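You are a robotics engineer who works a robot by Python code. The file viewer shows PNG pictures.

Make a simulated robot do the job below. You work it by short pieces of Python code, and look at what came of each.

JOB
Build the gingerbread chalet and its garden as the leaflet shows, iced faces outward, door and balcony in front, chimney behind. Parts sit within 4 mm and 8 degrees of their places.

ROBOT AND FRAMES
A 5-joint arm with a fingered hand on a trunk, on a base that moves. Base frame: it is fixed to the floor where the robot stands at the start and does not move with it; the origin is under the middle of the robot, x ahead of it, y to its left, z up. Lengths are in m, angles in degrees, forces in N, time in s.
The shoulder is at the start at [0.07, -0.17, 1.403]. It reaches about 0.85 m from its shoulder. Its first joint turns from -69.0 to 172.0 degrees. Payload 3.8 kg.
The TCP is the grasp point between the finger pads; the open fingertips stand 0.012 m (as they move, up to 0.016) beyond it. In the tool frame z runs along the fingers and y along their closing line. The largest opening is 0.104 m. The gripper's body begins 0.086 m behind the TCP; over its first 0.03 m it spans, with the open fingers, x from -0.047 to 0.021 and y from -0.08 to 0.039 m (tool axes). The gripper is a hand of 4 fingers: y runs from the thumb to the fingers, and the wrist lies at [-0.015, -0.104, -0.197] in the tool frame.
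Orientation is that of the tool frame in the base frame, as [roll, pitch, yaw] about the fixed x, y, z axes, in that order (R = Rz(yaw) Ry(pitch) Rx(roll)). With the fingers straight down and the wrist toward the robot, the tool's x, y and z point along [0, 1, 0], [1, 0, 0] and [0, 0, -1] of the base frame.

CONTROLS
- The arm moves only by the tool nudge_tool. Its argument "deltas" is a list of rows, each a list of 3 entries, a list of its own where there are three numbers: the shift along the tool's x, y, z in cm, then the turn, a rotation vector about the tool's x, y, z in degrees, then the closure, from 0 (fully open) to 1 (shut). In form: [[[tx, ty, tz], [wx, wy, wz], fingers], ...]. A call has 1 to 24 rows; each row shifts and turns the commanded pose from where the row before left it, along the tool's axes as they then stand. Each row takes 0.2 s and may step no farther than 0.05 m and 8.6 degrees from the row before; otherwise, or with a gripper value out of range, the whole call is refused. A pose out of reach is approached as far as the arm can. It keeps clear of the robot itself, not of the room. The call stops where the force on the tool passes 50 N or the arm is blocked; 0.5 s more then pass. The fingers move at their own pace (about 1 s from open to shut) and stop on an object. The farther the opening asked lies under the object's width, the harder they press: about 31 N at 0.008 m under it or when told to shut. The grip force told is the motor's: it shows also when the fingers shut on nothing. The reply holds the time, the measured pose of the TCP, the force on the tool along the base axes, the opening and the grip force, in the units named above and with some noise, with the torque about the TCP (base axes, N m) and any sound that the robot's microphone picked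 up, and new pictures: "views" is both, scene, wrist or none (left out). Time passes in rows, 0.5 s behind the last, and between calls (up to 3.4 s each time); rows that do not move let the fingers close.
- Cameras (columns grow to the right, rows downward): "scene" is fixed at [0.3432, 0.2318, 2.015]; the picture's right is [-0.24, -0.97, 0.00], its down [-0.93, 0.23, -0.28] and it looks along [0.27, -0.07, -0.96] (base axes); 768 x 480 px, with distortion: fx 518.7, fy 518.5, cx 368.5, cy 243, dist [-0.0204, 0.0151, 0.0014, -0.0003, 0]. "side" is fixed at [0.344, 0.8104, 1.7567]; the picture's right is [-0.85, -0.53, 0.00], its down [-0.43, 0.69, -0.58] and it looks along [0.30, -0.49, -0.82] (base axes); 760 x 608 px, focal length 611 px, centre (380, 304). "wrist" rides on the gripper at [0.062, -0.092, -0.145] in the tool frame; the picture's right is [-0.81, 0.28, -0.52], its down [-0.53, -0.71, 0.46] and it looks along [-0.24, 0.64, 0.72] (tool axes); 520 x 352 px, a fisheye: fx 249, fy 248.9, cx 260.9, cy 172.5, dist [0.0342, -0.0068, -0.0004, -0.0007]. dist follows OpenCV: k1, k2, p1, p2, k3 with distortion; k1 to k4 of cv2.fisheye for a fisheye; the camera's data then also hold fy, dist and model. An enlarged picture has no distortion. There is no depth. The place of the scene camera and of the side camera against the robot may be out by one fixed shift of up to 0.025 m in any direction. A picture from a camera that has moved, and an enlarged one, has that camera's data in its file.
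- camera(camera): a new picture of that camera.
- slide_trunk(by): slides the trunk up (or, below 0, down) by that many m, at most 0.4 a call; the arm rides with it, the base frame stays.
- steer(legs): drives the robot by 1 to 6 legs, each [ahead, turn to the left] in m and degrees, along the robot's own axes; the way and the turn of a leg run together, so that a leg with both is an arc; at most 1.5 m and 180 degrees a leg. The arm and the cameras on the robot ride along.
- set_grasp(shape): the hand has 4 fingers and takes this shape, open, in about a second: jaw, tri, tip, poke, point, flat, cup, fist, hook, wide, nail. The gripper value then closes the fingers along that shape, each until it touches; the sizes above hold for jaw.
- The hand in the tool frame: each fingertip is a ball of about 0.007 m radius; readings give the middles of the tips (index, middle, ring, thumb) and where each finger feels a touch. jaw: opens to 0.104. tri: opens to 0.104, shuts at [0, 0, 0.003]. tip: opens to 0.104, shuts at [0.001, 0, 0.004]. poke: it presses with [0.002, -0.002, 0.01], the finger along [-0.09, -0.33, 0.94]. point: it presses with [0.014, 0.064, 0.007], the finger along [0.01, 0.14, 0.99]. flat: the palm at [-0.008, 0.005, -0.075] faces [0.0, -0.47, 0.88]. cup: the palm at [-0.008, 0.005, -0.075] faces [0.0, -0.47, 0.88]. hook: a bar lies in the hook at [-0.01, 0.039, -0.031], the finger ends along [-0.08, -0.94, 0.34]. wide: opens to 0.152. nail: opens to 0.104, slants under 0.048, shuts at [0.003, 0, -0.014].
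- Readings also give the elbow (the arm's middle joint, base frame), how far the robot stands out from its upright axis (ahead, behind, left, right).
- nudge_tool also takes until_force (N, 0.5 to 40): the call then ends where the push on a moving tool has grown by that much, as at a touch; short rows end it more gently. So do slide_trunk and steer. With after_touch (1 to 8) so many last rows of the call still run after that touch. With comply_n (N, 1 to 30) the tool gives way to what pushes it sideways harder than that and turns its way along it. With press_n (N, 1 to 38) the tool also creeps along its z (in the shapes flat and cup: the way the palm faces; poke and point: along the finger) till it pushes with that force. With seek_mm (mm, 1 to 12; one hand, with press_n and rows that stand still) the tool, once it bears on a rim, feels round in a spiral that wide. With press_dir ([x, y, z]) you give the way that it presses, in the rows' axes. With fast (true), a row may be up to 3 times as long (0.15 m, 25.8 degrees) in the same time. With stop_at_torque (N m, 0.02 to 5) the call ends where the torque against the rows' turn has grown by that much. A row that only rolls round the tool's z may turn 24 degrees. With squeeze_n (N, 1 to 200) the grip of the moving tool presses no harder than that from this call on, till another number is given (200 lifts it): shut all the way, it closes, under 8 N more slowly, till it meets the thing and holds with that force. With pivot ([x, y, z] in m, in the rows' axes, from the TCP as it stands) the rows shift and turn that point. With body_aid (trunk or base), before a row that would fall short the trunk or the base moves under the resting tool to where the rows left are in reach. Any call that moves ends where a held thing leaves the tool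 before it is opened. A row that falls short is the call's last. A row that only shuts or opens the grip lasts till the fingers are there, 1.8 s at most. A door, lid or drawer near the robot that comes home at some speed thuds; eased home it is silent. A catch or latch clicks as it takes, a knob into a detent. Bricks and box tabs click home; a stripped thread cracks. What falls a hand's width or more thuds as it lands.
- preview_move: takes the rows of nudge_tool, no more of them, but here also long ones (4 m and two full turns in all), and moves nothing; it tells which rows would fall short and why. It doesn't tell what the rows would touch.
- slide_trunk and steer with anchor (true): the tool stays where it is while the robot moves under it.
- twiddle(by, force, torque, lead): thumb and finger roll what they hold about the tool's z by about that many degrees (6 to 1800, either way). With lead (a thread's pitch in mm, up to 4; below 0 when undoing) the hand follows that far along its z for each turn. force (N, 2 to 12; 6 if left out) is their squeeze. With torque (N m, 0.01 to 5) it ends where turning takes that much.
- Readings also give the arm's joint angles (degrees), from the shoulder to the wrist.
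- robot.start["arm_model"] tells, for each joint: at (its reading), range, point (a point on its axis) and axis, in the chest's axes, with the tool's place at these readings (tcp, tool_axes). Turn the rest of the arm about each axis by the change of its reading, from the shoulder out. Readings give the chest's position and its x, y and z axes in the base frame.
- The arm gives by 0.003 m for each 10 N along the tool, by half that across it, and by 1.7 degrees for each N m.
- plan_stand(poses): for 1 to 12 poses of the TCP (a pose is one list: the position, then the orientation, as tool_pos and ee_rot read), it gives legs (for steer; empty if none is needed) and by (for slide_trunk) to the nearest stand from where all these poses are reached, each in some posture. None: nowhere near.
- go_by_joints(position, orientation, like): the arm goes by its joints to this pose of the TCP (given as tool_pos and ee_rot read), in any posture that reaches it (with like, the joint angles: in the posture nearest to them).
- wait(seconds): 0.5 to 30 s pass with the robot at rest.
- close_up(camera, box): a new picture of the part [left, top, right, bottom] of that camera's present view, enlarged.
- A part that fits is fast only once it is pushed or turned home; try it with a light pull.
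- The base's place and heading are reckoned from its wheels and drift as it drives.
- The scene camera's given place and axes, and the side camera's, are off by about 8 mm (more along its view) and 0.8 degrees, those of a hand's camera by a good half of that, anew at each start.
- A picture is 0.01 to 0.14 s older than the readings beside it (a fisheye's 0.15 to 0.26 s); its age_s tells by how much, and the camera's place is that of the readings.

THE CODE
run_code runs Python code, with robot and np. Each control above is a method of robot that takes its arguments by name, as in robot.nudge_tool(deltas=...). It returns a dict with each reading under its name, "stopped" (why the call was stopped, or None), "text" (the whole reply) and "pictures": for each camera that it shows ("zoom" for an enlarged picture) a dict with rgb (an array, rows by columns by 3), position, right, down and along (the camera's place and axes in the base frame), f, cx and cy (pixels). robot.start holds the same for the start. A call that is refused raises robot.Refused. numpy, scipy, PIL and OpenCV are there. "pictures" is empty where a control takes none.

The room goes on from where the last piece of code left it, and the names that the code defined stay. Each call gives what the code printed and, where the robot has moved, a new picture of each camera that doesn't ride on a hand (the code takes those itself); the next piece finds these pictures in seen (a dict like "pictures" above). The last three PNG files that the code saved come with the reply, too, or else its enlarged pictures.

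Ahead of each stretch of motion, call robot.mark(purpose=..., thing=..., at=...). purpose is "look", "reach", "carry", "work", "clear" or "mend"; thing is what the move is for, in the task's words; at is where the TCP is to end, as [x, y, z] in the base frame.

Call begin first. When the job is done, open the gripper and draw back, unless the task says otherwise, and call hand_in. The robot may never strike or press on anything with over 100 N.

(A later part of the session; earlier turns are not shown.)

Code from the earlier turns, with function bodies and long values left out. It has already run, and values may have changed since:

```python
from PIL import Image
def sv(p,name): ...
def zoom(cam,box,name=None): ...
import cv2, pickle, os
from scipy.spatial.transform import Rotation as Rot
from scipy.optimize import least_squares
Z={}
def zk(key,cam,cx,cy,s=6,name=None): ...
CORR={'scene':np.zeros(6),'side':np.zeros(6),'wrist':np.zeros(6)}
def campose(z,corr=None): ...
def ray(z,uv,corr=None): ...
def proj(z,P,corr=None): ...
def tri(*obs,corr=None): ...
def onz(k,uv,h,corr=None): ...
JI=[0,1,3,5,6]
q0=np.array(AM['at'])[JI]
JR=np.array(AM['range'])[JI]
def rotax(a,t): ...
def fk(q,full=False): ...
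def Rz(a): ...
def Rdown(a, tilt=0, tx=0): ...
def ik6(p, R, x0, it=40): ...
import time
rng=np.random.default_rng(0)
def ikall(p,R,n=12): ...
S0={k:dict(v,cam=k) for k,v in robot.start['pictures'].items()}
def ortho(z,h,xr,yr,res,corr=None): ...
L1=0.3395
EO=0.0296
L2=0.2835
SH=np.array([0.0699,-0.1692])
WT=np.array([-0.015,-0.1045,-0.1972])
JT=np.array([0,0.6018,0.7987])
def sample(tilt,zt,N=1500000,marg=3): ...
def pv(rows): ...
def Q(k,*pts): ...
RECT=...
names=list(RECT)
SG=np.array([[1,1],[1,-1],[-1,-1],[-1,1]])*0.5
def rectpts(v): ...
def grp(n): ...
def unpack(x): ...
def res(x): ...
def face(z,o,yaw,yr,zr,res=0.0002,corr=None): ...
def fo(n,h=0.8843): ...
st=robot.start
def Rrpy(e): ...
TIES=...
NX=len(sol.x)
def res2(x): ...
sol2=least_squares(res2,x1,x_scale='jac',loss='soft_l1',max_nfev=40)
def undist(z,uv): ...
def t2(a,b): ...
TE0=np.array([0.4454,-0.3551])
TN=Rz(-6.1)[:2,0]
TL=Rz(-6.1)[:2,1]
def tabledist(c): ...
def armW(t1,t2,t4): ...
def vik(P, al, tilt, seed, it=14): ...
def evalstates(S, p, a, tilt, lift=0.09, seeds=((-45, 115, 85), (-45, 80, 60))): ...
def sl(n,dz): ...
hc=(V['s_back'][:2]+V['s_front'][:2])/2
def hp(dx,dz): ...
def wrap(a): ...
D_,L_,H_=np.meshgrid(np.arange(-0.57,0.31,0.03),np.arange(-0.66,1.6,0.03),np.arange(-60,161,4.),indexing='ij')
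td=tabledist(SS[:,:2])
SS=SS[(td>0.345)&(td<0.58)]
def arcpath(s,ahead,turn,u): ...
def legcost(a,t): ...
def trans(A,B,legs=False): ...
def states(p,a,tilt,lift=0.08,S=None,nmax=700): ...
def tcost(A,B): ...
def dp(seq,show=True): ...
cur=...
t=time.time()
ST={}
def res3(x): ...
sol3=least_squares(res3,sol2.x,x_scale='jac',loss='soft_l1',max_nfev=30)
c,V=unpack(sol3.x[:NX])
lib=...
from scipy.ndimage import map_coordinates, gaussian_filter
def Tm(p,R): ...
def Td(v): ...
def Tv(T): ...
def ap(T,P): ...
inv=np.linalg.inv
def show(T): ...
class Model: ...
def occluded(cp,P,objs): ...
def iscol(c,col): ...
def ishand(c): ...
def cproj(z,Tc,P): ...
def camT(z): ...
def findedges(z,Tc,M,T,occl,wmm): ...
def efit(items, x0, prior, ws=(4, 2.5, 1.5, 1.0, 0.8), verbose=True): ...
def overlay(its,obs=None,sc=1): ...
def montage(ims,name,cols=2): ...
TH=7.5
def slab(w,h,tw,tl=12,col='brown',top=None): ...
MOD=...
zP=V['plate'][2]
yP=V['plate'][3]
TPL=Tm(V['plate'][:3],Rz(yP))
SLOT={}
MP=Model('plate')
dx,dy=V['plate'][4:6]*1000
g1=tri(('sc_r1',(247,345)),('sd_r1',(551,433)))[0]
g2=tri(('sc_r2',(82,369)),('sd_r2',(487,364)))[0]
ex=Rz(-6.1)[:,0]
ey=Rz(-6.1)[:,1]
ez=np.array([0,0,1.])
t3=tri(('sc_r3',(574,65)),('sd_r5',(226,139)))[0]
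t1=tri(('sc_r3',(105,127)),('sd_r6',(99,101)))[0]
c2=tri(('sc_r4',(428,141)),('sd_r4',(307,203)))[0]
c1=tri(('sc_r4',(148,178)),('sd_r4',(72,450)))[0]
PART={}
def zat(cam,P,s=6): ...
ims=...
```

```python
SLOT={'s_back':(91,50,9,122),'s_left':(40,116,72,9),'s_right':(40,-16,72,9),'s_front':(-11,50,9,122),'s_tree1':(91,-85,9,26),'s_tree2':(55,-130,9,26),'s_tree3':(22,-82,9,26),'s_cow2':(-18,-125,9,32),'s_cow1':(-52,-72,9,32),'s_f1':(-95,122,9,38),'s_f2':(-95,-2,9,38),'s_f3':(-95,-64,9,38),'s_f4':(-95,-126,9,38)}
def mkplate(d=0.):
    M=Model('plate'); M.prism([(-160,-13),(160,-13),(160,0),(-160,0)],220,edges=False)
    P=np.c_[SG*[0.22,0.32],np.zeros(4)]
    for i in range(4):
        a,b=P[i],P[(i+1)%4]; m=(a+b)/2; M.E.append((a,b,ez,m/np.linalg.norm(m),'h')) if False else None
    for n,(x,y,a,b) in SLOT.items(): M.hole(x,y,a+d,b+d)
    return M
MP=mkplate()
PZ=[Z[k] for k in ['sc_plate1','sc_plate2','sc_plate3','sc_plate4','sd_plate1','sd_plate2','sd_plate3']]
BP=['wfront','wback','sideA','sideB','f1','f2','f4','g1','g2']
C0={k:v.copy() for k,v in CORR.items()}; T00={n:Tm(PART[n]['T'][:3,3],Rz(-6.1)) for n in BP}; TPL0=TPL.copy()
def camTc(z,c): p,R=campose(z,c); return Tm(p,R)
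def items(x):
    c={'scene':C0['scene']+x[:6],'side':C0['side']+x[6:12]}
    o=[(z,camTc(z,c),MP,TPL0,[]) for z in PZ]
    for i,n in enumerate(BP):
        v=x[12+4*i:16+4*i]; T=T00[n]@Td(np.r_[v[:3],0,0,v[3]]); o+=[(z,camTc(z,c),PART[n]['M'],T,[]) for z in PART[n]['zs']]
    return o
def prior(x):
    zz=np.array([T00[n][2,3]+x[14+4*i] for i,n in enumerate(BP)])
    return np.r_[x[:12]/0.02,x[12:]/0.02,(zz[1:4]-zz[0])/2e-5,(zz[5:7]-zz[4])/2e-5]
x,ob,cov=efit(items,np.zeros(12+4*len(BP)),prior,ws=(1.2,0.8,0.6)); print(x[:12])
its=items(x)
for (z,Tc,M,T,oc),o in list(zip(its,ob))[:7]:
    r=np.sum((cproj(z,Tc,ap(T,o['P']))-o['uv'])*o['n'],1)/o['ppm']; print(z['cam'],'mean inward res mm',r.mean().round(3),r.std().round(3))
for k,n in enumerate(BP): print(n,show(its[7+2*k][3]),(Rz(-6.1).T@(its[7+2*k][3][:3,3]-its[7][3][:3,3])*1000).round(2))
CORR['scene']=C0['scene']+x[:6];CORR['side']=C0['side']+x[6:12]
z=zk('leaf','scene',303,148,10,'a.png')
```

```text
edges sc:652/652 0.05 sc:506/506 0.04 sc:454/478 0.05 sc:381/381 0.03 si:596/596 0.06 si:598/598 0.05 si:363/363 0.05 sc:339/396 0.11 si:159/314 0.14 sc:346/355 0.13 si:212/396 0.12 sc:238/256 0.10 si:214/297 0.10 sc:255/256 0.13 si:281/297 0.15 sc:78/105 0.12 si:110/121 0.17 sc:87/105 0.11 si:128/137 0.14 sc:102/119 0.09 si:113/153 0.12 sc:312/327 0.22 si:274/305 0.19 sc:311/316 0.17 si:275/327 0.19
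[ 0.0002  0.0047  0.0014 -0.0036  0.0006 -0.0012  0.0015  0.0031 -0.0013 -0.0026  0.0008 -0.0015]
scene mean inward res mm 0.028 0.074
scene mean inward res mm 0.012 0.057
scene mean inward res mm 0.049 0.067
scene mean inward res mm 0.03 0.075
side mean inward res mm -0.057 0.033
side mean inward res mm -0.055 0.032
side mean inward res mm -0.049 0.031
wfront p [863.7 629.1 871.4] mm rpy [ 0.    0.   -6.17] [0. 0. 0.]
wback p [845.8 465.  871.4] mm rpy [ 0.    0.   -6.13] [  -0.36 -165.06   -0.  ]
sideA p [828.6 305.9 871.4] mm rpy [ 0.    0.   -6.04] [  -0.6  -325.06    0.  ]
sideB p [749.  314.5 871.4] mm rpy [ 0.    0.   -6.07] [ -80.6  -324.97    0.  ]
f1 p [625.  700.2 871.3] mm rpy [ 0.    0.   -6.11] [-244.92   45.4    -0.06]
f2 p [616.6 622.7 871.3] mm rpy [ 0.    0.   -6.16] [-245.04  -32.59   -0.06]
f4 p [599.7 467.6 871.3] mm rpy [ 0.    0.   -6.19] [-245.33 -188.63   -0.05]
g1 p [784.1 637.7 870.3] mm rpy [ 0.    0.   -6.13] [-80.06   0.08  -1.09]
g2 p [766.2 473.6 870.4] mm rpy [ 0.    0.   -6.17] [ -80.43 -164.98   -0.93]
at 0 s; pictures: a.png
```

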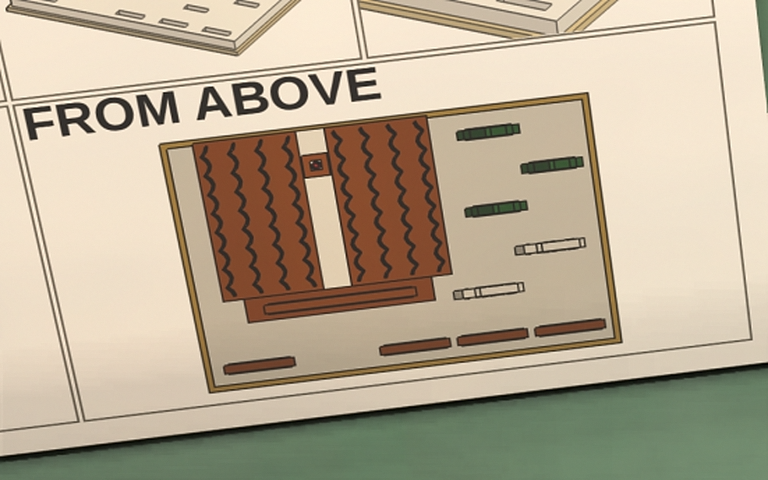

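```python
src=np.array([(159,144),(588,93),(622,342),(210,393)],np.float32)
gold=tri(('sc_plate3',(45,423)),('sd_plate3',(255,567)))[0]; print('gold corner',ap(inv(TPL),gold)*1000)
dst=np.array([(115,165),(115,-165),(-115,-165),(-115,165)],np.float32)
Hm=cv2.getPerspectiveTransform(src,dst)
def L2p(*p): return cv2.perspectiveTransform(np.array([p],np.float32),Hm)[0].round(1).tolist()
print('fences',L2p((259.5,365.5),(415.5,346.5),(492.5,337),(570,327.5)),'trees',L2p((488,132),(552,165),(496,208.5)))
print('roof',L2p((192,143),(427,116),(452,274),(223,302)),'ceil front',L2p((248,323),(436,300)),'rail',L2p((263,305),(416,286),(417,296),(265,314)),'chim',L2p((316,165)))
k=3; A=np.array([[0,-k,175*k],[-k,0,125*k],[0,0,1.]])
Image.fromarray(cv2.warpPerspective(np.asarray(Z['leaf']['rgb']),A@Hm,(350*k,250*k),flags=cv2.INTER_CUBIC)).save('a.png')
for n,p in PART.items():
    T0=Tm(p['T'][:3,3],Rz(-6.15)); zs=p['zs']; oc=[(o['M'],o['T']) for k_,o in PART.items() if k_!=n and np.linalg.norm(o['T'][:3,3]-T0[:3,3])<0.13]
    it=lambda x:[(z,camT(z),p['M'],T0@Td(x),oc) for z in zs]
    x,ob,cov=efit(it,np.zeros(6),lambda x:x/[0.003,0.003,0.003,1e-4,1e-4,1e-3],ws=(1.5,1.0,0.8),verbose=False); p['T']=T0@Td(x)
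    print(n,show(p['T']),(Rz(-6.15).T@(p['T'][:3,3]-PART['wfront']['T'][:3,3])*1000).round(2))
R_=lambda *o: (ap(inv(Tm(np.array([0,0,0]),Rz(-7.6))),tri(*o)[0])*1000).round(1)
for n in ['ceil','c_s1','c_s2','c_s3','chim']:
    P=np.array([tri(a,b)[0] for a,b in zip(*RECT[n])]); print(n,P.mean(0),(P@Rz(-5.6 if n!='chim' else -6.1)*1000).round(1).tolist())
print('ridge', R_(('sc_roof',(228,154)),('sd_roof',(276,294))), R_(('sc_roof',(235,202)),('sd_roof',(323,313))), R_(('sc_roof',(586,119)),('sd_roof',(499,114))), R_(('sc_roof',(596,166)),('sd_roof',(543,135))))
print('ridge bottom', R_(('sc_roof',(229,220)),('sd_roof',(321,347))))
print('peg tip',R_(('sc_roof',(527,129)),('sd_roof',(478,125))),'peg foot',R_(('sc_roof',(512,149)),('sd_roof',(475,159))))
print('eaves',R_(('sc_roof',(159,54)),('sd_roof',(105,334))),R_(('sc_roof',(495,22)),('sd_roof',(322,165))),R_(('sc_roof',(236,447)),('sd_roof',(484,527))),R_(('sc_roof',(233,456)),('sd_roof',(483,541))))
print('chim hole',[ (tri(('sc_r4',a),('sd_r4',b))[0]@Rz(-6.1)*1000).round(1) for a,b in [((620,81),(407,59)),((643,78),(425,39)),((646,101),(448,52)),((622,104),(430,72))]],'foot',tri(('sc_r4',(615,139)),('sd_r4',(433,148)))[0])
```

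```text
gold corner [-114.6066  164.1159  -15.5927]
fences [[-95.0, 122.4000015258789], [-95.19999694824219, -1.7999999523162842], [-95.19999694824219, -63.29999923706055], [-95.30000305175781, -125.5]] trees [[91.30000305175781, -84.4000015258789], [55.29999923706055, -129.6999969482422], [22.299999237060547, -81.5999984741211]]
roof [[112.5, 140.1999969482422], [111.5999984741211, -40.0], [-32.29999923706055, -39.599998474121094], [-32.29999923706055, 140.8000030517578]] ceil front [[-54.400001525878906, 124.80000305175781], [-54.400001525878906, -23.799999237060547]] rail [[-39.5, 110.5999984741211], [-39.29999923706055, -10.100000381469727], [-48.599998474121094, -9.600000381469727], [-48.0, 110.4000015258789]] chim [[80.30000305175781, 50.29999923706055]]
wfront p [863.8 629.1 871.2] mm rpy [-0.    0.   -6.17] [0. 0. 0.]
wback p [845.8 465.  871.3] mm rpy [ 0.    0.   -6.14] [  -0.26 -165.08    0.1 ]
sideA p [828.5 305.9 871.5] mm rpy [ 0.    0.   -6.12] [  -0.46 -325.06    0.37]
sideB p [749.  314.5 871.5] mm rpy [ 0.    0.   -6.13] [ -80.45 -325.04    0.33]
rail p [584.  328.1 872. ] mm rpy [-0.    0.   -6.08] [-245.89 -329.2     0.82]
f1 p [625.1 700.3 871. ] mm rpy [ 0.    0.   -6.15] [-244.95   45.2    -0.21]
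f2 p [616.6 622.7 871.2] mm rpy [ 0.    0.   -6.15] [-245.08  -32.82    0.06]
f3 p [608.1 545.1 871.3] mm rpy [ 0.    0.   -6.15] [-245.21 -110.88    0.13]
f4 p [599.7 467.6 871.6] mm rpy [ 0.    0.   -6.15] [-245.3  -188.85    0.43]
g1 p [784.1 637.6 870.3] mm rpy [ 0.    0.   -6.14] [-80.14  -0.    -0.92]
g2 p [766.2 473.6 870.4] mm rpy [ 0.    0.   -6.16] [ -80.37 -165.06   -0.73]
t1 p [703.8 686.7 872. ] mm rpy [ 0.    0.   -6.16] [-165.2    40.13    0.83]
t2 p [695.  607.1 872.4] mm rpy [ 0.    0.   -6.15] [-165.4   -39.92    1.25]
t3 p [686.4 527.5 872.4] mm rpy [ 0.    0.   -6.15] [-165.45 -119.98    1.22]
cow1 p [674.2 412.9 872. ] mm rpy [-0.    0.   -6.15] [-165.29 -235.23    0.78]
cow2 p [663.2 314.  872.7] mm rpy [-0.    0.   -6.16] [-165.65 -334.73    1.55]
ceil [ 0.6764 -0.2672  0.8816] [[773.4, -123.7, 880.5], [773.7, -277.5, 880.7], [625.3, -276.5, 882.0], [624.6, -121.9, 883.1]]
c_s1 [ 0.6825 -0.2038  0.8815] [[740.2, -132.0, 881.0], [739.7, -140.4, 882.2], [658.3, -140.7, 881.6], [658.4, -131.9, 881.2]]
c_s2 [ 0.6734 -0.2972  0.8817] [[740.3, -225.9, 881.5], [740.2, -234.4, 882.2], [658.2, -234.5, 881.7], [658.3, -225.6, 881.6]]
c_s3 [ 0.6699 -0.3338  0.882 ] [[750.3, -262.4, 882.0], [750.2, -271.2, 882.3], [648.3, -271.3, 881.9], [648.3, -262.6, 881.9]]
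chim [0.6673 0.2569 0.8953] [[646.4, 336.1, 894.5], [645.9, 316.4, 895.5], [626.1, 316.3, 895.9], [626.4, 336.4, 895.2]]
ridge [ 892.3 -114.3  919.4] [ 869.2 -111.7  923.2] [ 891.2 -256.4  921.9] [ 870.3 -255.7  922. ]
ridge bottom [ 870.3 -113.7  906.9]
peg tip [ 881.  -225.   937.3] peg foot [ 879.9 -223.5  924.3]
eaves [ 971.  -113.8  866.2] [ 971.1 -256.3  866.2] [ 791.2 -112.2  866.2] [ 790.6 -112.5  859.6]
chim hole [array([640.5, 330.5, 894.4]), array([640.3, 322. , 895.4]), array([631.6, 322. , 895.8]), array([631.7, 330.7, 895.4])] foot [0.6585 0.2679 0.8685]
at 0 s; pictures: a.png
```

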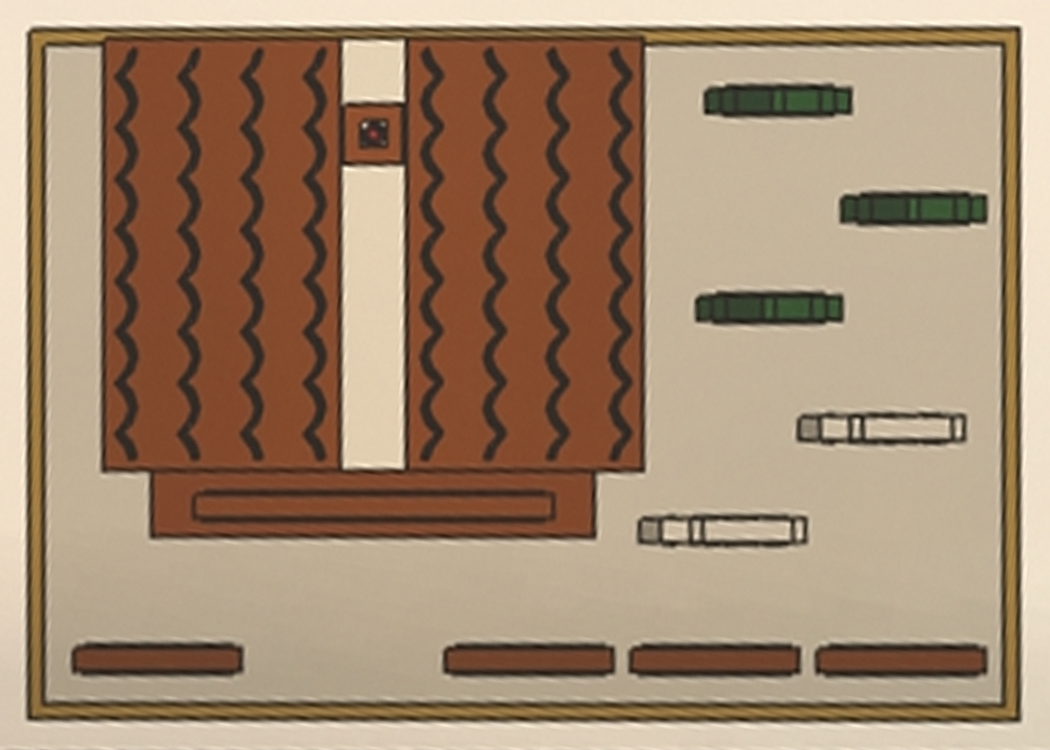

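```python
T_tool0=Tm(np.array(st['tool_pos']),Rrpy(st['ee_rot']))
for nm,o in [('thumbIP',TIES[0][:2]),('PIP',TIES[1][:2]),('DIP',TIES[2][:2]),('idx tip',[('sc_h0',(205,68)),('sd_h0',(93,277))]),('th tip',[('sc_h0',(344,347)),('sd_h0',(388,357))]),('MCP',[('sc_h0',(345,78)),('sd_h0',(232,100))]),('mid PIP',[('sc_h0',(290,10)),('sd_h0',(123,157))]),('mid DIP',[('sc_h0',(250,30)),('sd_h0',(95,222))]),('th base',[('sc_h0',(430,205)),('sd_h0',(395,120))]),('th MCP',[('sc_h0',(395,272)),('sd_h0',(395,228))]),('cam',[('sc_h0',(522,408)),('sd_h0',(655,62))])]:
    P,e=tri(*o); print(nm,(ap(inv(T_tool0),P)*1000).round(1),round(e*1000,1))
print(ap(inv(T_tool0),S0['wrist']['position'])*1000, T_tool0[:3,:3].T@np.array([S0['wrist'][k] for k in('right','down','along')]).T)
zk('b1','scene',455,440,4,'a.png'); zk('b2','side',650,490,2.6,'b.png')
```

```text
thumbIP [  8.  -53.7 -19.2] 0.2
PIP [ 14.9  44.5 -36.9] 0.0
DIP [  9.5  52.7 -10.4] 0.4
idx tip [ 7.9 58.   1.9] 0.2
th tip [  1.9 -60.1   0.4] 0.8
MCP [ 19.2  28.2 -87.1] 2.0
mid PIP [ -4.3  64.3 -41.7] 0.4
mid DIP [ -6.7  66.3 -11.8] 0.6
th base [ 15.1 -26.6 -94.8] 0.5
th MCP [  7.3 -42.3 -52.2] 0.0
cam [  64.3 -101.4 -162.2] 0.3
[  61.3     -90.3463 -145.4579] [[-0.811  -0.5329 -0.2417]
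 [ 0.2767 -0.7132  0.6441]
 [-0.5156  0.4555  0.7257]]
at 0 s; pictures: a.png, b.png
```

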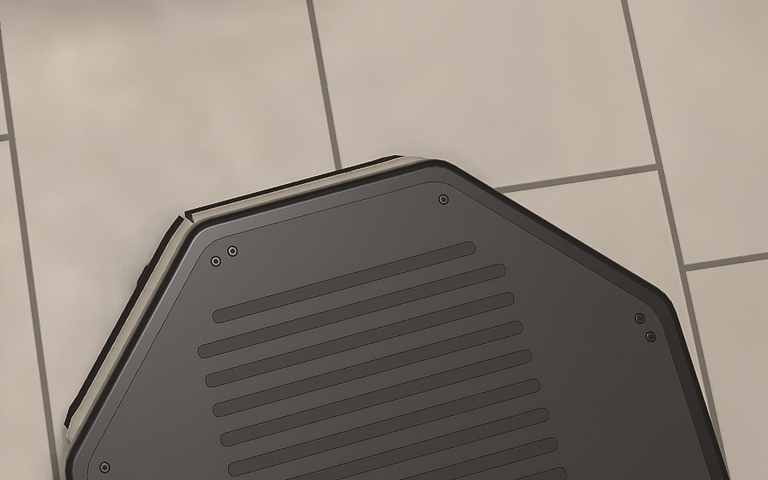

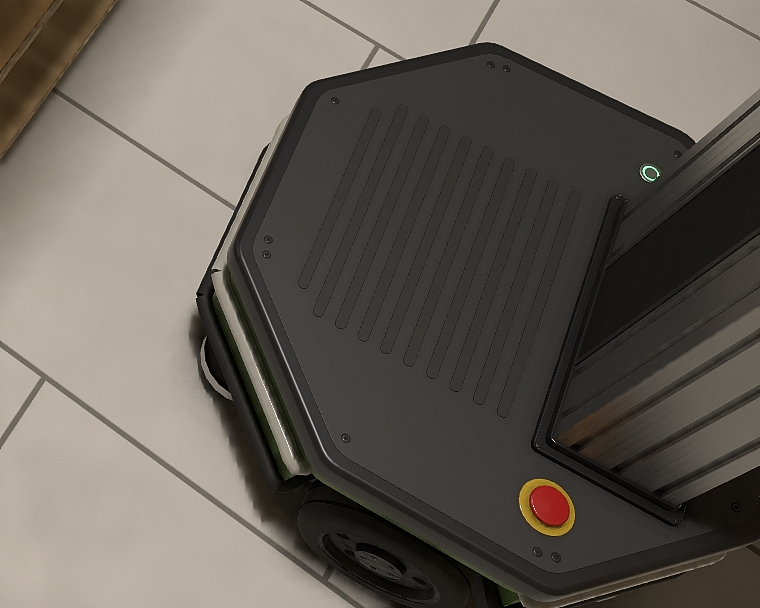

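```python
from scipy.spatial import cKDTree
RxT=Tm(np.zeros(3),np.eye(3))
# ceiling: own frame as placed, origin at house centre, z=0 at its underside
CT=15.
MC=Model('brown').prism([(-73.8,0.2),(73.8,0.2),(73.8,CT-0.2),(-73.8,CT-0.2)],153.5,T=Tm([-0.017,0,0],np.eye(3)))
MC.prism([(-61,-8),(61,-8),(61,0),(-61,0)],92,edges=False)
for x_,l_ in [(47,82),(-47,82),(-84,102)]: MC.hole(x_,0,9,l_,CT)
# roof: origin at centre, z=0 at the eaves' lowest edge
MR=Model('brown').prism([(-90,0),(0,43.5),(90,0),(90,6.7),(0,50.2),(-90,6.7)],143.6)
MRg=Model('white').prism([(-10.8,45),(10.8,45),(10.8,62.5),(-10.8,62.5)],143.6,skip=(0,))
MCh=Model('brown').prism([(-9.8,0.2),(9.8,0.2),(9.8,26),(-9.8,26)],19.6); MCh.hole(0,0,9,9,26.2)
PART['ceil']=dict(M=MC,T=Tm(Rz(-5.6)@[0.6992,-0.2,0]+[0,0,0.8666],Rz(-5.6+90))@Tm([0.017,0,0],np.eye(3)),kind='ceil',where='rack',zs=[Z['sc_ceil'],Z['sd_ceil']])
PART['roof']=dict(M=MR,T=Tm(Rz(-7.6)@[0.881,-0.1845,0]+[0,0,0.8595],Rz(-7.6-90)),kind='roof',where='rack',zs=[Z['sc_roof'],Z['sd_roof']])
PART['chim']=dict(M=MCh,T=Tm([0.6673,0.2569,0.869],Rz(-6.1)),kind='chim',where='rack',zs=[Z['sc_r4'],Z['sd_r4']])
ims=[]
for n in ['ceil','roof','chim']:
    p=PART[n];T0=p['T']
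    oc=[(PART['ceil']['M'],PART['ceil']['T'])] if n=='roof' else []
    it=lambda x:[(z,camT(z),p['M'],T0@Td(x),oc+([(MRg,T0@Td(x))] if n=='roof' else [])) for z in p['zs']]+([(z,camT(z),MRg,T0@Td(x),[(MR,T0@Td(x))]) for z in p['zs']] if n=='roof' else [])
    x,ob,cov=efit(it,np.zeros(6),lambda x:x/[0.003,0.003,0.003,1e-3,1e-3,0.02],ws=(2,1.2,0.8)); p['T']=T0@Td(x); print(n,show(p['T'])); ims+=overlay(it(x))
montage(ims[:4],'a.png'); montage(ims[4:],'b.png')
lib2=r'''
def surf(M,step=0.004):
    if getattr(M,'_p',None) is None:
        o=[]
        for F in M.F:
            n=np.cross(F,np.roll(F,-1,0)).sum(0); n/=np.linalg.norm(n); u=F[1]-F[0]; u/=np.linalg.norm(u); w=np.cross(n,u); f=np.c_[(F-F[0])@u,(F-F[0])@w]
            g=np.stack(np.meshgrid(np.arange(f[:,0].min(),f[:,0].max(),step),np.arange(f[:,1].min(),f[:,1].max(),step)),-1).reshape(-1,2)
            ok=[cv2.pointPolygonTest((f*1000).astype(np.float32),(float(a*1000),float(b*1000)),False)>=0 for a,b in g]
            o.append(F[0]+g[ok,:1]*u+g[ok,1:]*w)
            for a,b in zip(F,np.roll(F,-1,0)): o.append(np.linspace(a,b,int(np.linalg.norm(b-a)/step*2)+2))
        P=np.vstack(o); M._p=P[np.unique(np.round(P/0.002),axis=0,return_index=True)[1]]
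    return M._p
LEAF=np.array([[0.883,0.135,0.855],[0.926,0.552,0.855],[1.075,0.536,1.118],[1.030,0.119,1.118]])
def scenecloud(excl=()):
    u,v=np.meshgrid(np.linspace(0,1,45),np.linspace(0,1,32)); u=u.reshape(-1,1); v=v.reshape(-1,1)
    P=[(LEAF[0]*(1-u)+LEAF[1]*u)*(1-v)+(LEAF[3]*(1-u)+LEAF[2]*u)*v]; N=['leaflet']*len(P[0])
    for n,p in PART.items():
        if n in excl or p['where']=='hand': continue
        q=ap(p['T'],surf(p['M']))
        if n=='roof': q=np.vstack([q,ap(p['T'],surf(MRg)),ap(p['T'],np.c_[np.full(5,0.04),np.zeros(5),np.linspace(0.063,0.08,5)])])
        P.append(q); N+=[n]*len(q)
    return cKDTree(np.vstack(P)),np.array(N)
def handspheres(gap,wide=False):
    t=gap/2+0.0075; u=np.clip((t-0.0075)/0.052,0,1.6); S=[]
    def chain(pts,rs):
        for a,b,ra,rb in zip(pts[:-1],pts[1:],rs[:-1],rs[1:]):
            for s in np.linspace(0,1,4): S.append(np.r_[np.array(a)*(1-s)+np.array(b)*s,ra*(1-s)+rb*s])
    zt=0.004-(0.017*(u-1)/0.45 if u>1 else 0)
    chain([(0.006,t,zt),(0.004,0.015+0.038*u,zt-0.014),(0.007,0.026+0.019*u,zt-0.041),(0.010,0.022,-0.083)],[0.007,0.008,0.009,0.012])
    chain([(-0.011,t,zt),(-0.011,0.02+0.046*u,zt-0.016),(-0.011,0.038+0.026*u,zt-0.045),(-0.011,0.024,-0.085)],[0.007,0.008,0.009,0.012])
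    chain([(-0.028,t,zt-0.004),(-0.028,0.018+0.043*u,zt-0.02),(-0.03,0.032+0.024*u,zt-0.047),(-0.033,0.022,-0.085)],[0.007,0.008,0.009,0.012])
    chain([(0,-t,zt-0.002),(0,-0.014-0.040*u,zt-0.023),(0,-0.02-0.022*u,-0.052),(0.004,-0.027,-0.09)],[0.0075,0.0095,0.013,0.018])
    for x in (0.003,-0.027): chain([(x,0.012,-0.095),(x,-0.03,-0.12),(x,-0.06,-0.145)],[0.02,0.024,0.026])
    chain([(-0.015,-0.0714,-0.153),(-0.015,-0.1045,-0.197)],[0.038,0.04]); chain([(0.02,-0.08,-0.165),(0.064,-0.101,-0.162)],[0.012,0.027])
    return np.array(S)
def Tbase(s,H): return Tm([s[0],s[1],H],Rz(s[2]))
def toolW(s,H,q): p,R=fk(q); return Tbase(s,H)@Tm(p,R)
def clearance(s,H,q,gap,cloud,held=None):
    p,R,pts,axs=fk(q,True); B=Tbase(s,H); T=B@Tm(p,R); hs=handspheres(gap); C=ap(T,hs[:,:3]); r=hs[:,3]
    A=ap(B,np.vstack([np.linspace(pts[1],pts[2],6),np.linspace(pts[2],pts[3],8)])); C=np.vstack([C,A]); r=np.r_[r,np.full(6,0.06),np.linspace(0.06,0.042,8)]; who=['hand']*len(hs)+['arm']*14
    if held is not None:
        P=ap(T@held[1],surf(held[0])[::3]); C=np.vstack([C,P]); r=np.r_[r,np.zeros(len(P))]; who+=['part']*len(P)
    d,i=cloud[0].query(C); d=d-r; k=d.argmin(); dz=np.where(tabledist(C[:,:2])<0.05,C[:,2]-r-zP,1); kz=dz.argmin()
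    dc=1.25-(C[:,0]+r).max()
    return min((d[k],who[k]+'-'+cloud[1][i[k]]),(dz[kz],who[kz]+'-table'),(dc,'counter'))
def qpath(qa,qb,via=None,n=60):
    u=np.linspace(0,1,n)[:,None]; Q_=qa*(1-u)+qb*u
    if via is not None: Q_=Q_+4*u*(1-u)*via
    return Q_
def mkrows(Qp,g0,g1,ds=0.04,dr=7.5,nmin=1):
    Ts=[Tm(*fk(q)) for q in Qp]; st_=[max(np.linalg.norm(b[:3,3]-a[:3,3])/ds,np.degrees(Rot.from_matrix(a[:3,:3].T@b[:3,:3]).magnitude())/dr,np.abs(qb-qa).max()/(dr*1.3)) for a,b,qa,qb in zip(Ts[:-1],Ts[1:],Qp[:-1],Qp[1:])]
    cs=np.r_[0,np.cumsum(st_)]+np.arange(len(Qp))*1e-9; tot=cs[-1]; n=max(nmin,int(np.ceil(tot)))
    w=np.ones(n)
    if tot>1.2:
        n=int(np.ceil(tot+1.1)); w=np.ones(n); w[0]=0.5; w[-1]=0.35
    cu=np.cumsum(w)/w.sum()*tot; rows=[]; Tp=Ts[0]
    for k,c_ in enumerate(cu):
        q=np.array([np.interp(c_,cs,Qp[:,j]) for j in range(5)]); T=Tm(*fk(q)); d=Tv(inv(Tp)@T); Tp=T
        rows.append([(d[:3]*100).round(4).tolist(),np.degrees(d[3:]).round(4).tolist(),float(g1)])
    return rows
'''
exec(lib2)
qa=q0; qb=np.array([-58,82,81,-19,139.]); rows=mkrows(qpath(qa,qb),0,0.6); print(len(rows)); pv(rows)
qb=np.array([3,48,57,-75,53.]); rows=mkrows(qpath(qa,qb),0,0.6); print(len(rows)); pv(rows); print(toolW([0,0,0],1.4033,qb))
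qb=np.array([-62,100,50,87,-11.]); rows=mkrows(qpath(qa,qb),0,0.6); print(len(rows)); pv(rows[:24]); print(toolW([0,0,0],1.4033,qb))
```

```text
edges sc:960/986 0.15 si:967/986 0.16
ceil p [ 678.2 -250.   867.1] mm rpy [-0.13  0.09 84.4 ]
  edges sc:579/634 0.22 si:464/535 0.40 sc:224/244 0.25 si:229/244 0.41
roof p [ 848.6 -299.1  859.9] mm rpy [  0.21  -0.07 -97.67]
  edges sc:66/66 0.15 si:121/127 0.20
chim p [667.  257.3 870. ] mm rpy [ 0.    0.01 -6.23]
10
... -> every row is in reach
fingertips at the last pose, as now bent (base frame): [[0.31, -0.696, 0.921], [0.296, -0.704, 0.917], [0.28, -0.713, 0.918], [0.249, -0.596, 0.921]]
18
... -> every row is in reach
fingertips at the last pose, as now bent (base frame): [[0.29, -0.739, 0.894], [0.276, -0.744, 0.903], [0.265, -0.747, 0.916], [0.254, -0.627, 0.897]]
[[ 0.7905  0.2713 -0.549   0.2709]
 [ 0.2193 -0.9625 -0.1599 -0.6836]
 [-0.5718  0.006  -0.8204  0.9002]
 [ 0.      0.      0.      1.    ]]
18
... -> every row is in reach
fingertips at the last pose, as now bent (base frame): [[0.292, -0.521, 1.068], [0.305, -0.514, 1.077], [0.316, -0.51, 1.09], [0.338, -0.628, 1.073]]
[[-0.7681 -0.3585  0.5306  0.3159]
 [-0.2987  0.9335  0.1982 -0.5733]
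 [-0.5664 -0.0063 -0.8241  1.0752]
 [ 0.      0.      0.      1.    ]]
at 0 s; pictures: scene, side, a.png, b.png
```

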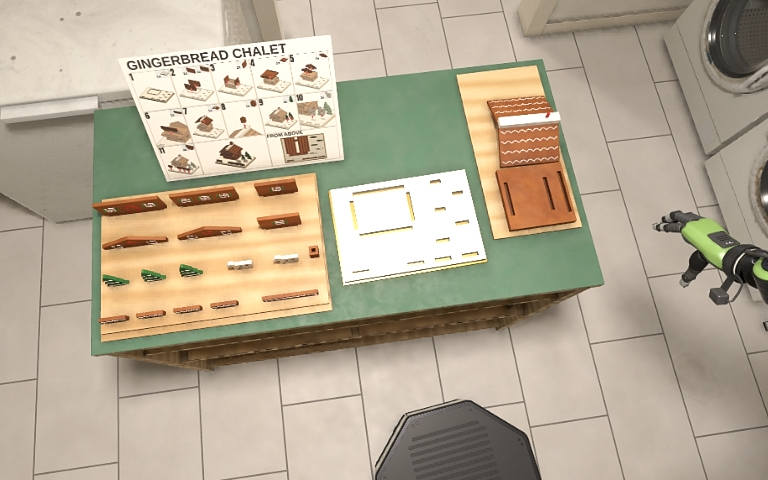

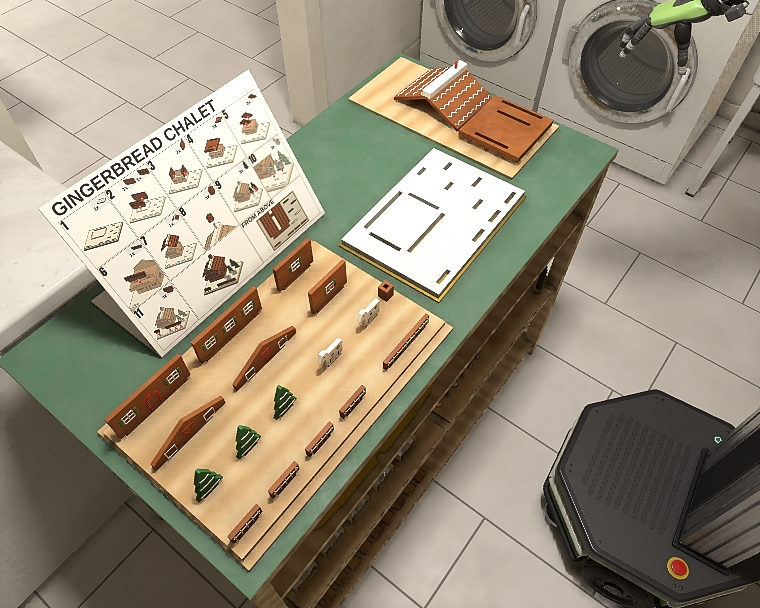

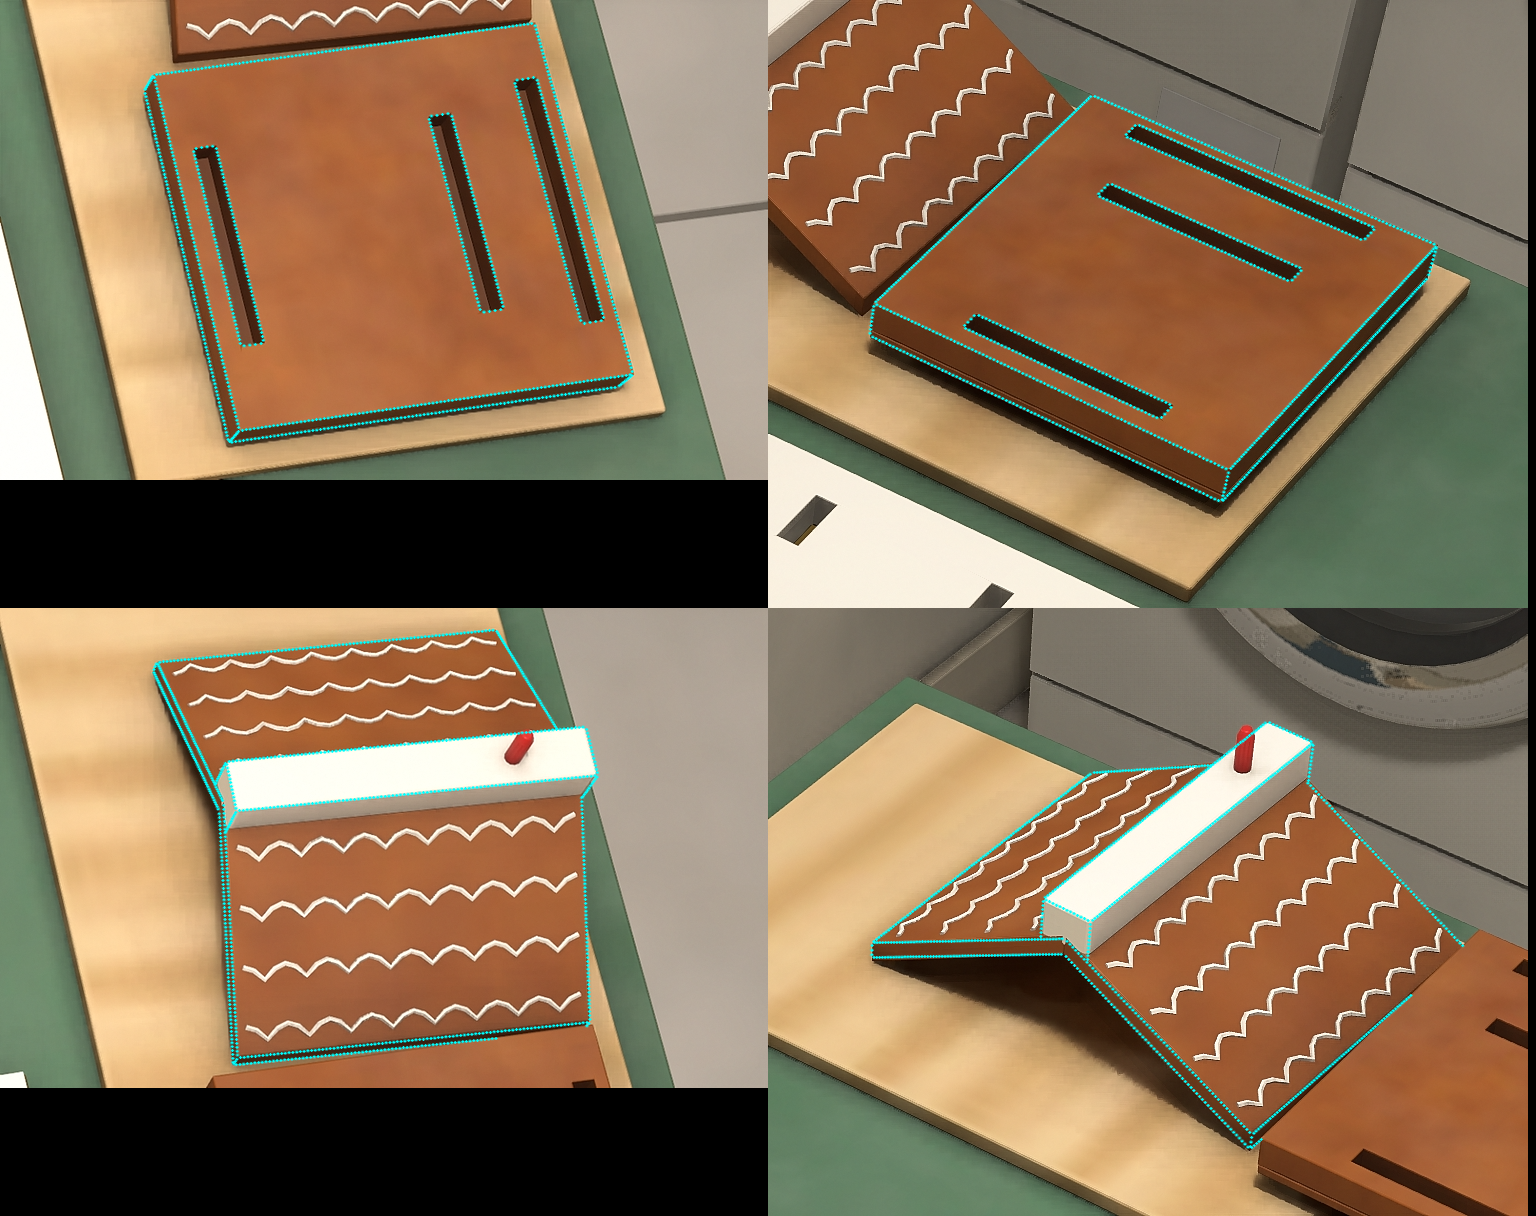

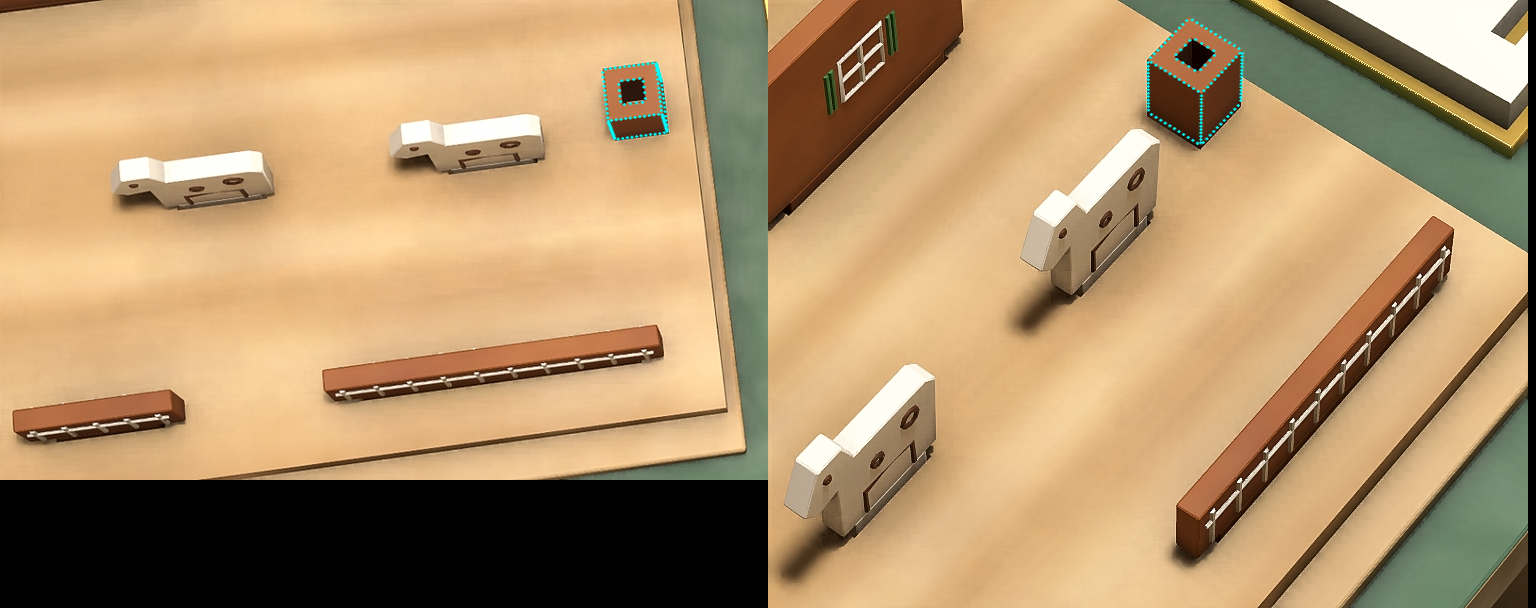

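```python
lib3=r'''
G=dict(r=robot.start,D=np.eye(4),held=None,gap=0.104,cl=0.0,stand=0,log=[],fixes=[])
NM=Tm(np.array([0.0613,-0.0910,-0.1450]),np.linalg.svd(T_tool0[:3,:3].T@np.array([S0['wrist'][k] for k in('right','down','along')]).T)[0]@np.linalg.svd(T_tool0[:3,:3].T@np.array([S0['wrist'][k] for k in('right','down','along')]).T)[2])
def upd(r,tag=''):
    if 'joint angles' in r: G['r']=r
    G['log'].append((tag,{k:v for k,v in r.items() if k not in('pictures','text')}))
    return r
def brief(r):
    print(' t',r.get('clock'),'stop',r.get('stopped'),'pos',r.get('tool_pos'),'F',r.get('ft_force'),'M',r.get('moment'),'gap',r.get('finger_gap'),'grip',r.get('grip_force'),'q',qnow(),'H',Hnow(),{k:v for k,v in r.items() if k not in ('stopped','clock','tool_pos','ee_rot','ft_force','moment','finger_gap','grip_force','shape','fingertips','joint angles','elbow','trunk travel left (down, up)','robot x, y, heading','stands out','chest position','chest axes','text','pictures')})
def qnow(): return np.array(G['r']['joint angles'])[JI]
def Hnow(): return G['r']['chest position'][2]
def chestO(r=None):
    r=r or G['r']; A=np.array(r['chest axes']).T; u,s,vt=np.linalg.svd(A); return Tm(np.array(r['chest position']),u@vt)
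def standW():
    T=G['D']@chestO(); return np.array([T[0,3],T[1,3],np.degrees(np.arctan2(T[1,0],T[0,0]))])
def HW(): return (G['D']@chestO())[2,3]
def toolO(r=None): r=r or G['r']; return Tm(np.array(r['tool_pos']),Rrpy(r['ee_rot']))
def mark(purpose,thing,pW): robot.mark(purpose=purpose,thing=thing,at=[round(float(v),4) for v in ap(inv(G['D']),np.asarray(pW)[:3])])
def curstate():
    T=toolW(standW(),HW(),qnow()); return dict(S=standW()[None],q=qnow()[None],H=np.array([HW()]),C=np.zeros(1),G=np.zeros(1),p=T[:3,3],a=0,tilt=0)
def cat(A,B): return {k:(np.concatenate([A[k],B[k]]) if k in 'S q H C G'.split() else A[k]) for k in A}
def planstand(task,nxt=(),lift=0.08,show=True,filt=None):
    s=standW(); a_,t_=np.meshgrid(np.arange(-0.9,0.9,0.015),np.arange(-110,111,2.5)); a_=a_.ravel(); t_=t_.ravel(); a_[np.abs(a_)<0.005]=0
    S1=arcpath(s[None],a_,t_,1.); td=tabledist(S1[:,:2]); S1=S1[((td>0.345)&(td<0.6))|(a_==0)]
    A=cat(states(task['p'],task['a'],task['tilt'],lift,nmax=900),states(task['p'],task['a'],task['tilt'],lift,S=np.vstack([S1,s[None]]),nmax=500))
    if filt is not None:
        k=filt(A); A={n:(v[k] if n in 'S q H C G'.split() else v) for n,v in A.items()}
    tot,idx=dp([curstate(),A]+list(nxt),show); i=idx[1]
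    return A['S'][i],A['q'][i],A['H'][i],trans(s[None],A['S'][i][None],True)
def legclear(legs,H,q,gap,cloud,s=None):
    s=standW() if s is None else s; best=(9,''); dt=9
    for a,t in legs:
        for u in np.linspace(0,1,int(max(abs(a)/0.02,abs(t)/2))+2):
            s1=arcpath(s,a,t,u); best=min(best,clearance(s1,H,q,gap,cloud,G['held'])); dt=min(dt,tabledist(s1[:2]))
        s=s1
    return round(best[0],3),best[1],round(float(dt),3)
def pathclear(Qp,H,gap,cloud,s=None):
    s=standW() if s is None else s; c=min(clearance(s,H,q,gap,cloud,G['held']) for q in Qp[::2]); return round(c[0],3),c[1]
def steer(legs):
    r=upd(robot.steer(legs=legs),'steer'); G['stand']+=1; brief(r); print(' stand',standW().round(4)); return r
def trunk(by,**k):
    r=upd(robot.slide_trunk(by=round(float(by),5),**k),'trunk'); brief(r); return r
def nudge(rows,**k):
    for i in range(0,len(rows),24):
        r=upd(robot.nudge_tool(deltas=rows[i:i+24],**k),'nudge')
        if r['stopped']: break
    G['cl']=rows[-1][2]; brief(r); return r
'''
exec(lib3)
def picktask(n,gz,tilt,gy=0,flip=False):
    T=PART[n]['T']; a=np.degrees(np.arctan2(T[1,0],T[0,0])); return dict(p=ap(T,[0,gy,gz]),a=float(wrap(a+180*flip)),tilt=tilt)
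def slotT(n,rot=0): x,y=SLOT[n][:2]; return TPL@Tm([x/1000,y/1000,0],Rz(rot))
def placetask(T,gz,tilt,gy=0,flip=False):
    a=np.degrees(np.arctan2(T[1,0],T[0,0])); return dict(p=ap(T,[0,gy,gz]),a=float(wrap(a+180*flip)),tilt=tilt)
def sts(t,lift=0.08): return states(t['p'],t['a'],t['tilt'],lift)
mainfam=lambda A: A['q'][:,0]<-30
for tl in (0,6,10):
    tk=picktask('wfront',0.046,tl); nx=[sts(placetask(slotT('s_front'),0.046,tl))]+ST['wb',-35]
    S_,q_,H_,legs=planstand(tk,nx,filt=mainfam)
    cloud=scenecloud(); print(legclear(legs,HW(),qnow(),0.104,cloud), pathclear(qpath(qnow(),q_),H_+0.05,0.05,cloud,S_), clearance(S_,H_,q_,0.04,cloud))
```

```text
total 45.0
   [-0.  0.  0.] q [-53. 114. 107. -17. 114.] H 1.40 C 0.0 G 0.00 d 0.48 a 0 t 0 
   [ 0.261  1.022 36.   ] q [-57.  81.  73.  -7. 116.] H 1.40 C 1.4 G 0.84 d 0.40 a -6.165524065731631 t 0 [[0.0, 115.37], [1.1441, -79.37]]
   [ 0.051  0.471 40.   ] q [-57.  79.  68.  -3. 116.] H 1.40 C 1.5 G 0.91 d 0.48 a -4.478300357248457 t 0 [[-0.6236, 66.31], [0.0, -62.31]]
   [ 0.12   0.555 60.   ] q [ -2.  48.  63. -72.  51.] H 1.42 C 1.3 G 0.90 d 0.42 a -6.2 t -35 [[0.1087, 19.58]]
   [ 0.116 -0.048 76.   ] q [-59.  93.  45.  88.  -7.] H 1.25 C 7.2 G 1.71 d 0.36 a 175.51 t -35 [[0.0, 43.22], [-0.6087, -27.22]]
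(np.float64(0.122), 'hand-cow2', 0.401) (np.float64(0.037), 'hand-wfront') (np.float64(0.016175015019289946), 'hand-wfront')
total 43.3
   [-0.  0.  0.] q [-53. 114. 107. -17. 114.] H 1.40 C 0.0 G 0.00 d 0.48 a 0 t 0 
   [ 0.182  0.85  52.   ] q [-59.  80.  75. -14. 133.] H 1.40 C 2.1 G 0.81 d 0.39 a -6.165524065731631 t 6 [[0.0, 103.81], [0.899, -51.81]]
   [ 0.015  0.415 44.   ] q [-55.  79.  66.  -0. 122.] H 1.39 C 1.4 G 0.94 d 0.51 a -4.478300357248457 t 6 [[-0.4726, 33.94], [0.0, -41.94]]
   [ 0.12   0.555 60.   ] q [ -2.  48.  63. -72.  51.] H 1.42 C 1.3 G 0.90 d 0.42 a -6.2 t -35 [[0.1754, 14.13]]
   [ 0.116 -0.048 76.   ] q [-59.  93.  45.  88.  -7.] H 1.25 C 7.2 G 1.71 d 0.36 a 175.51 t -35 [[0.0, 43.22], [-0.6087, -27.22]]
(np.float64(0.122), 'hand-cow2', 0.393) (np.float64(0.038), 'hand-wfront') (np.float64(0.016138498618000846), 'hand-wfront')
total 42.5
   [-0.  0.  0.] q [-53. 114. 107. -17. 114.] H 1.40 C 0.0 G 0.00 d 0.48 a 0 t 0 
   [ 0.172  0.76  56.   ] q [-59.  84.  82. -20. 141.] H 1.40 C 2.3 G 0.74 d 0.39 a -6.165524065731631 t 10 [[0.0, 98.43], [0.7973, -42.43]]
   [ 0.015  0.415 44.   ] q [-52.  77.  63.   5. 121.] H 1.39 C 1.6 G 1.02 d 0.51 a -4.478300357248457 t 10 [[-0.3812, 18.93], [0.0, -30.93]]
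   [ 0.12   0.555 60.   ] q [ -2.  48.  63. -72.  51.] H 1.42 C 1.3 G 0.90 d 0.42 a -6.2 t -35 [[0.1754, 14.13]]
   [ 0.116 -0.048 76.   ] q [-59.  93.  45.  88.  -7.] H 1.25 C 7.2 G 1.71 d 0.36 a 175.51 t -35 [[0.0, 43.22], [-0.6087, -27.22]]
(np.float64(0.122), 'hand-cow2', 0.39) (np.float64(0.036), 'hand-wfront') (np.float64(0.01611995238353072), 'hand-wfront')
at 0 s; pictures: none, as the robot has not moved
```

```python
mark('reach','front wall',tk['p'])
r=steer(legs); print(r['text'])
```

```text
t 8.9 stop None pos [0.7611, 0.9145, 1.0269] F [0.1, 0.3, -0.5] M [-0.02, 0.01, 0.01] gap 0.1035 grip 0.1 q [-53.  114.  106.5 -16.5 114. ] H 1.4023 {}
 stand [ 0.1628  0.7604 56.9202]
clock: 8.9
tool_pos: [0.7611, 0.9145, 1.0269]
ee_rot: [-179.8, -0.1, 146.9]
ft_force: [0.1, 0.3, -0.5]
moment: [-0.02, 0.01, 0.01]
finger_gap: 0.1035
grip_force: 0.1
shape: jaw
fingertips: [[0.0056, 0.0581, 0.0032], [-0.0113, 0.0593, 0.0053], [-0.0283, 0.0592, -0.0004], [0.0003, -0.0582, 0.0019]]
joint angles: [-53.0, 114.0, 0.0, 106.5, 0.0, -16.5, 114.0]
elbow: [0.6745, 0.6638, 1.4622]
trunk travel left (down, up): [-0.855, 0.085]
robot x, y, heading: [0.1638, 0.7602, 57.1]
stands out: [0.531, 0.272, 0.309, 0.552]
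chest position: [0.1628, 0.7604, 1.4023]
chest axes: [[0.5458, 0.8379, -0.0005], [-0.8379, 0.5458, 0.0003], [0.0005, 0.0002, 1.0]]
at 9 s; pictures: scene, side
```

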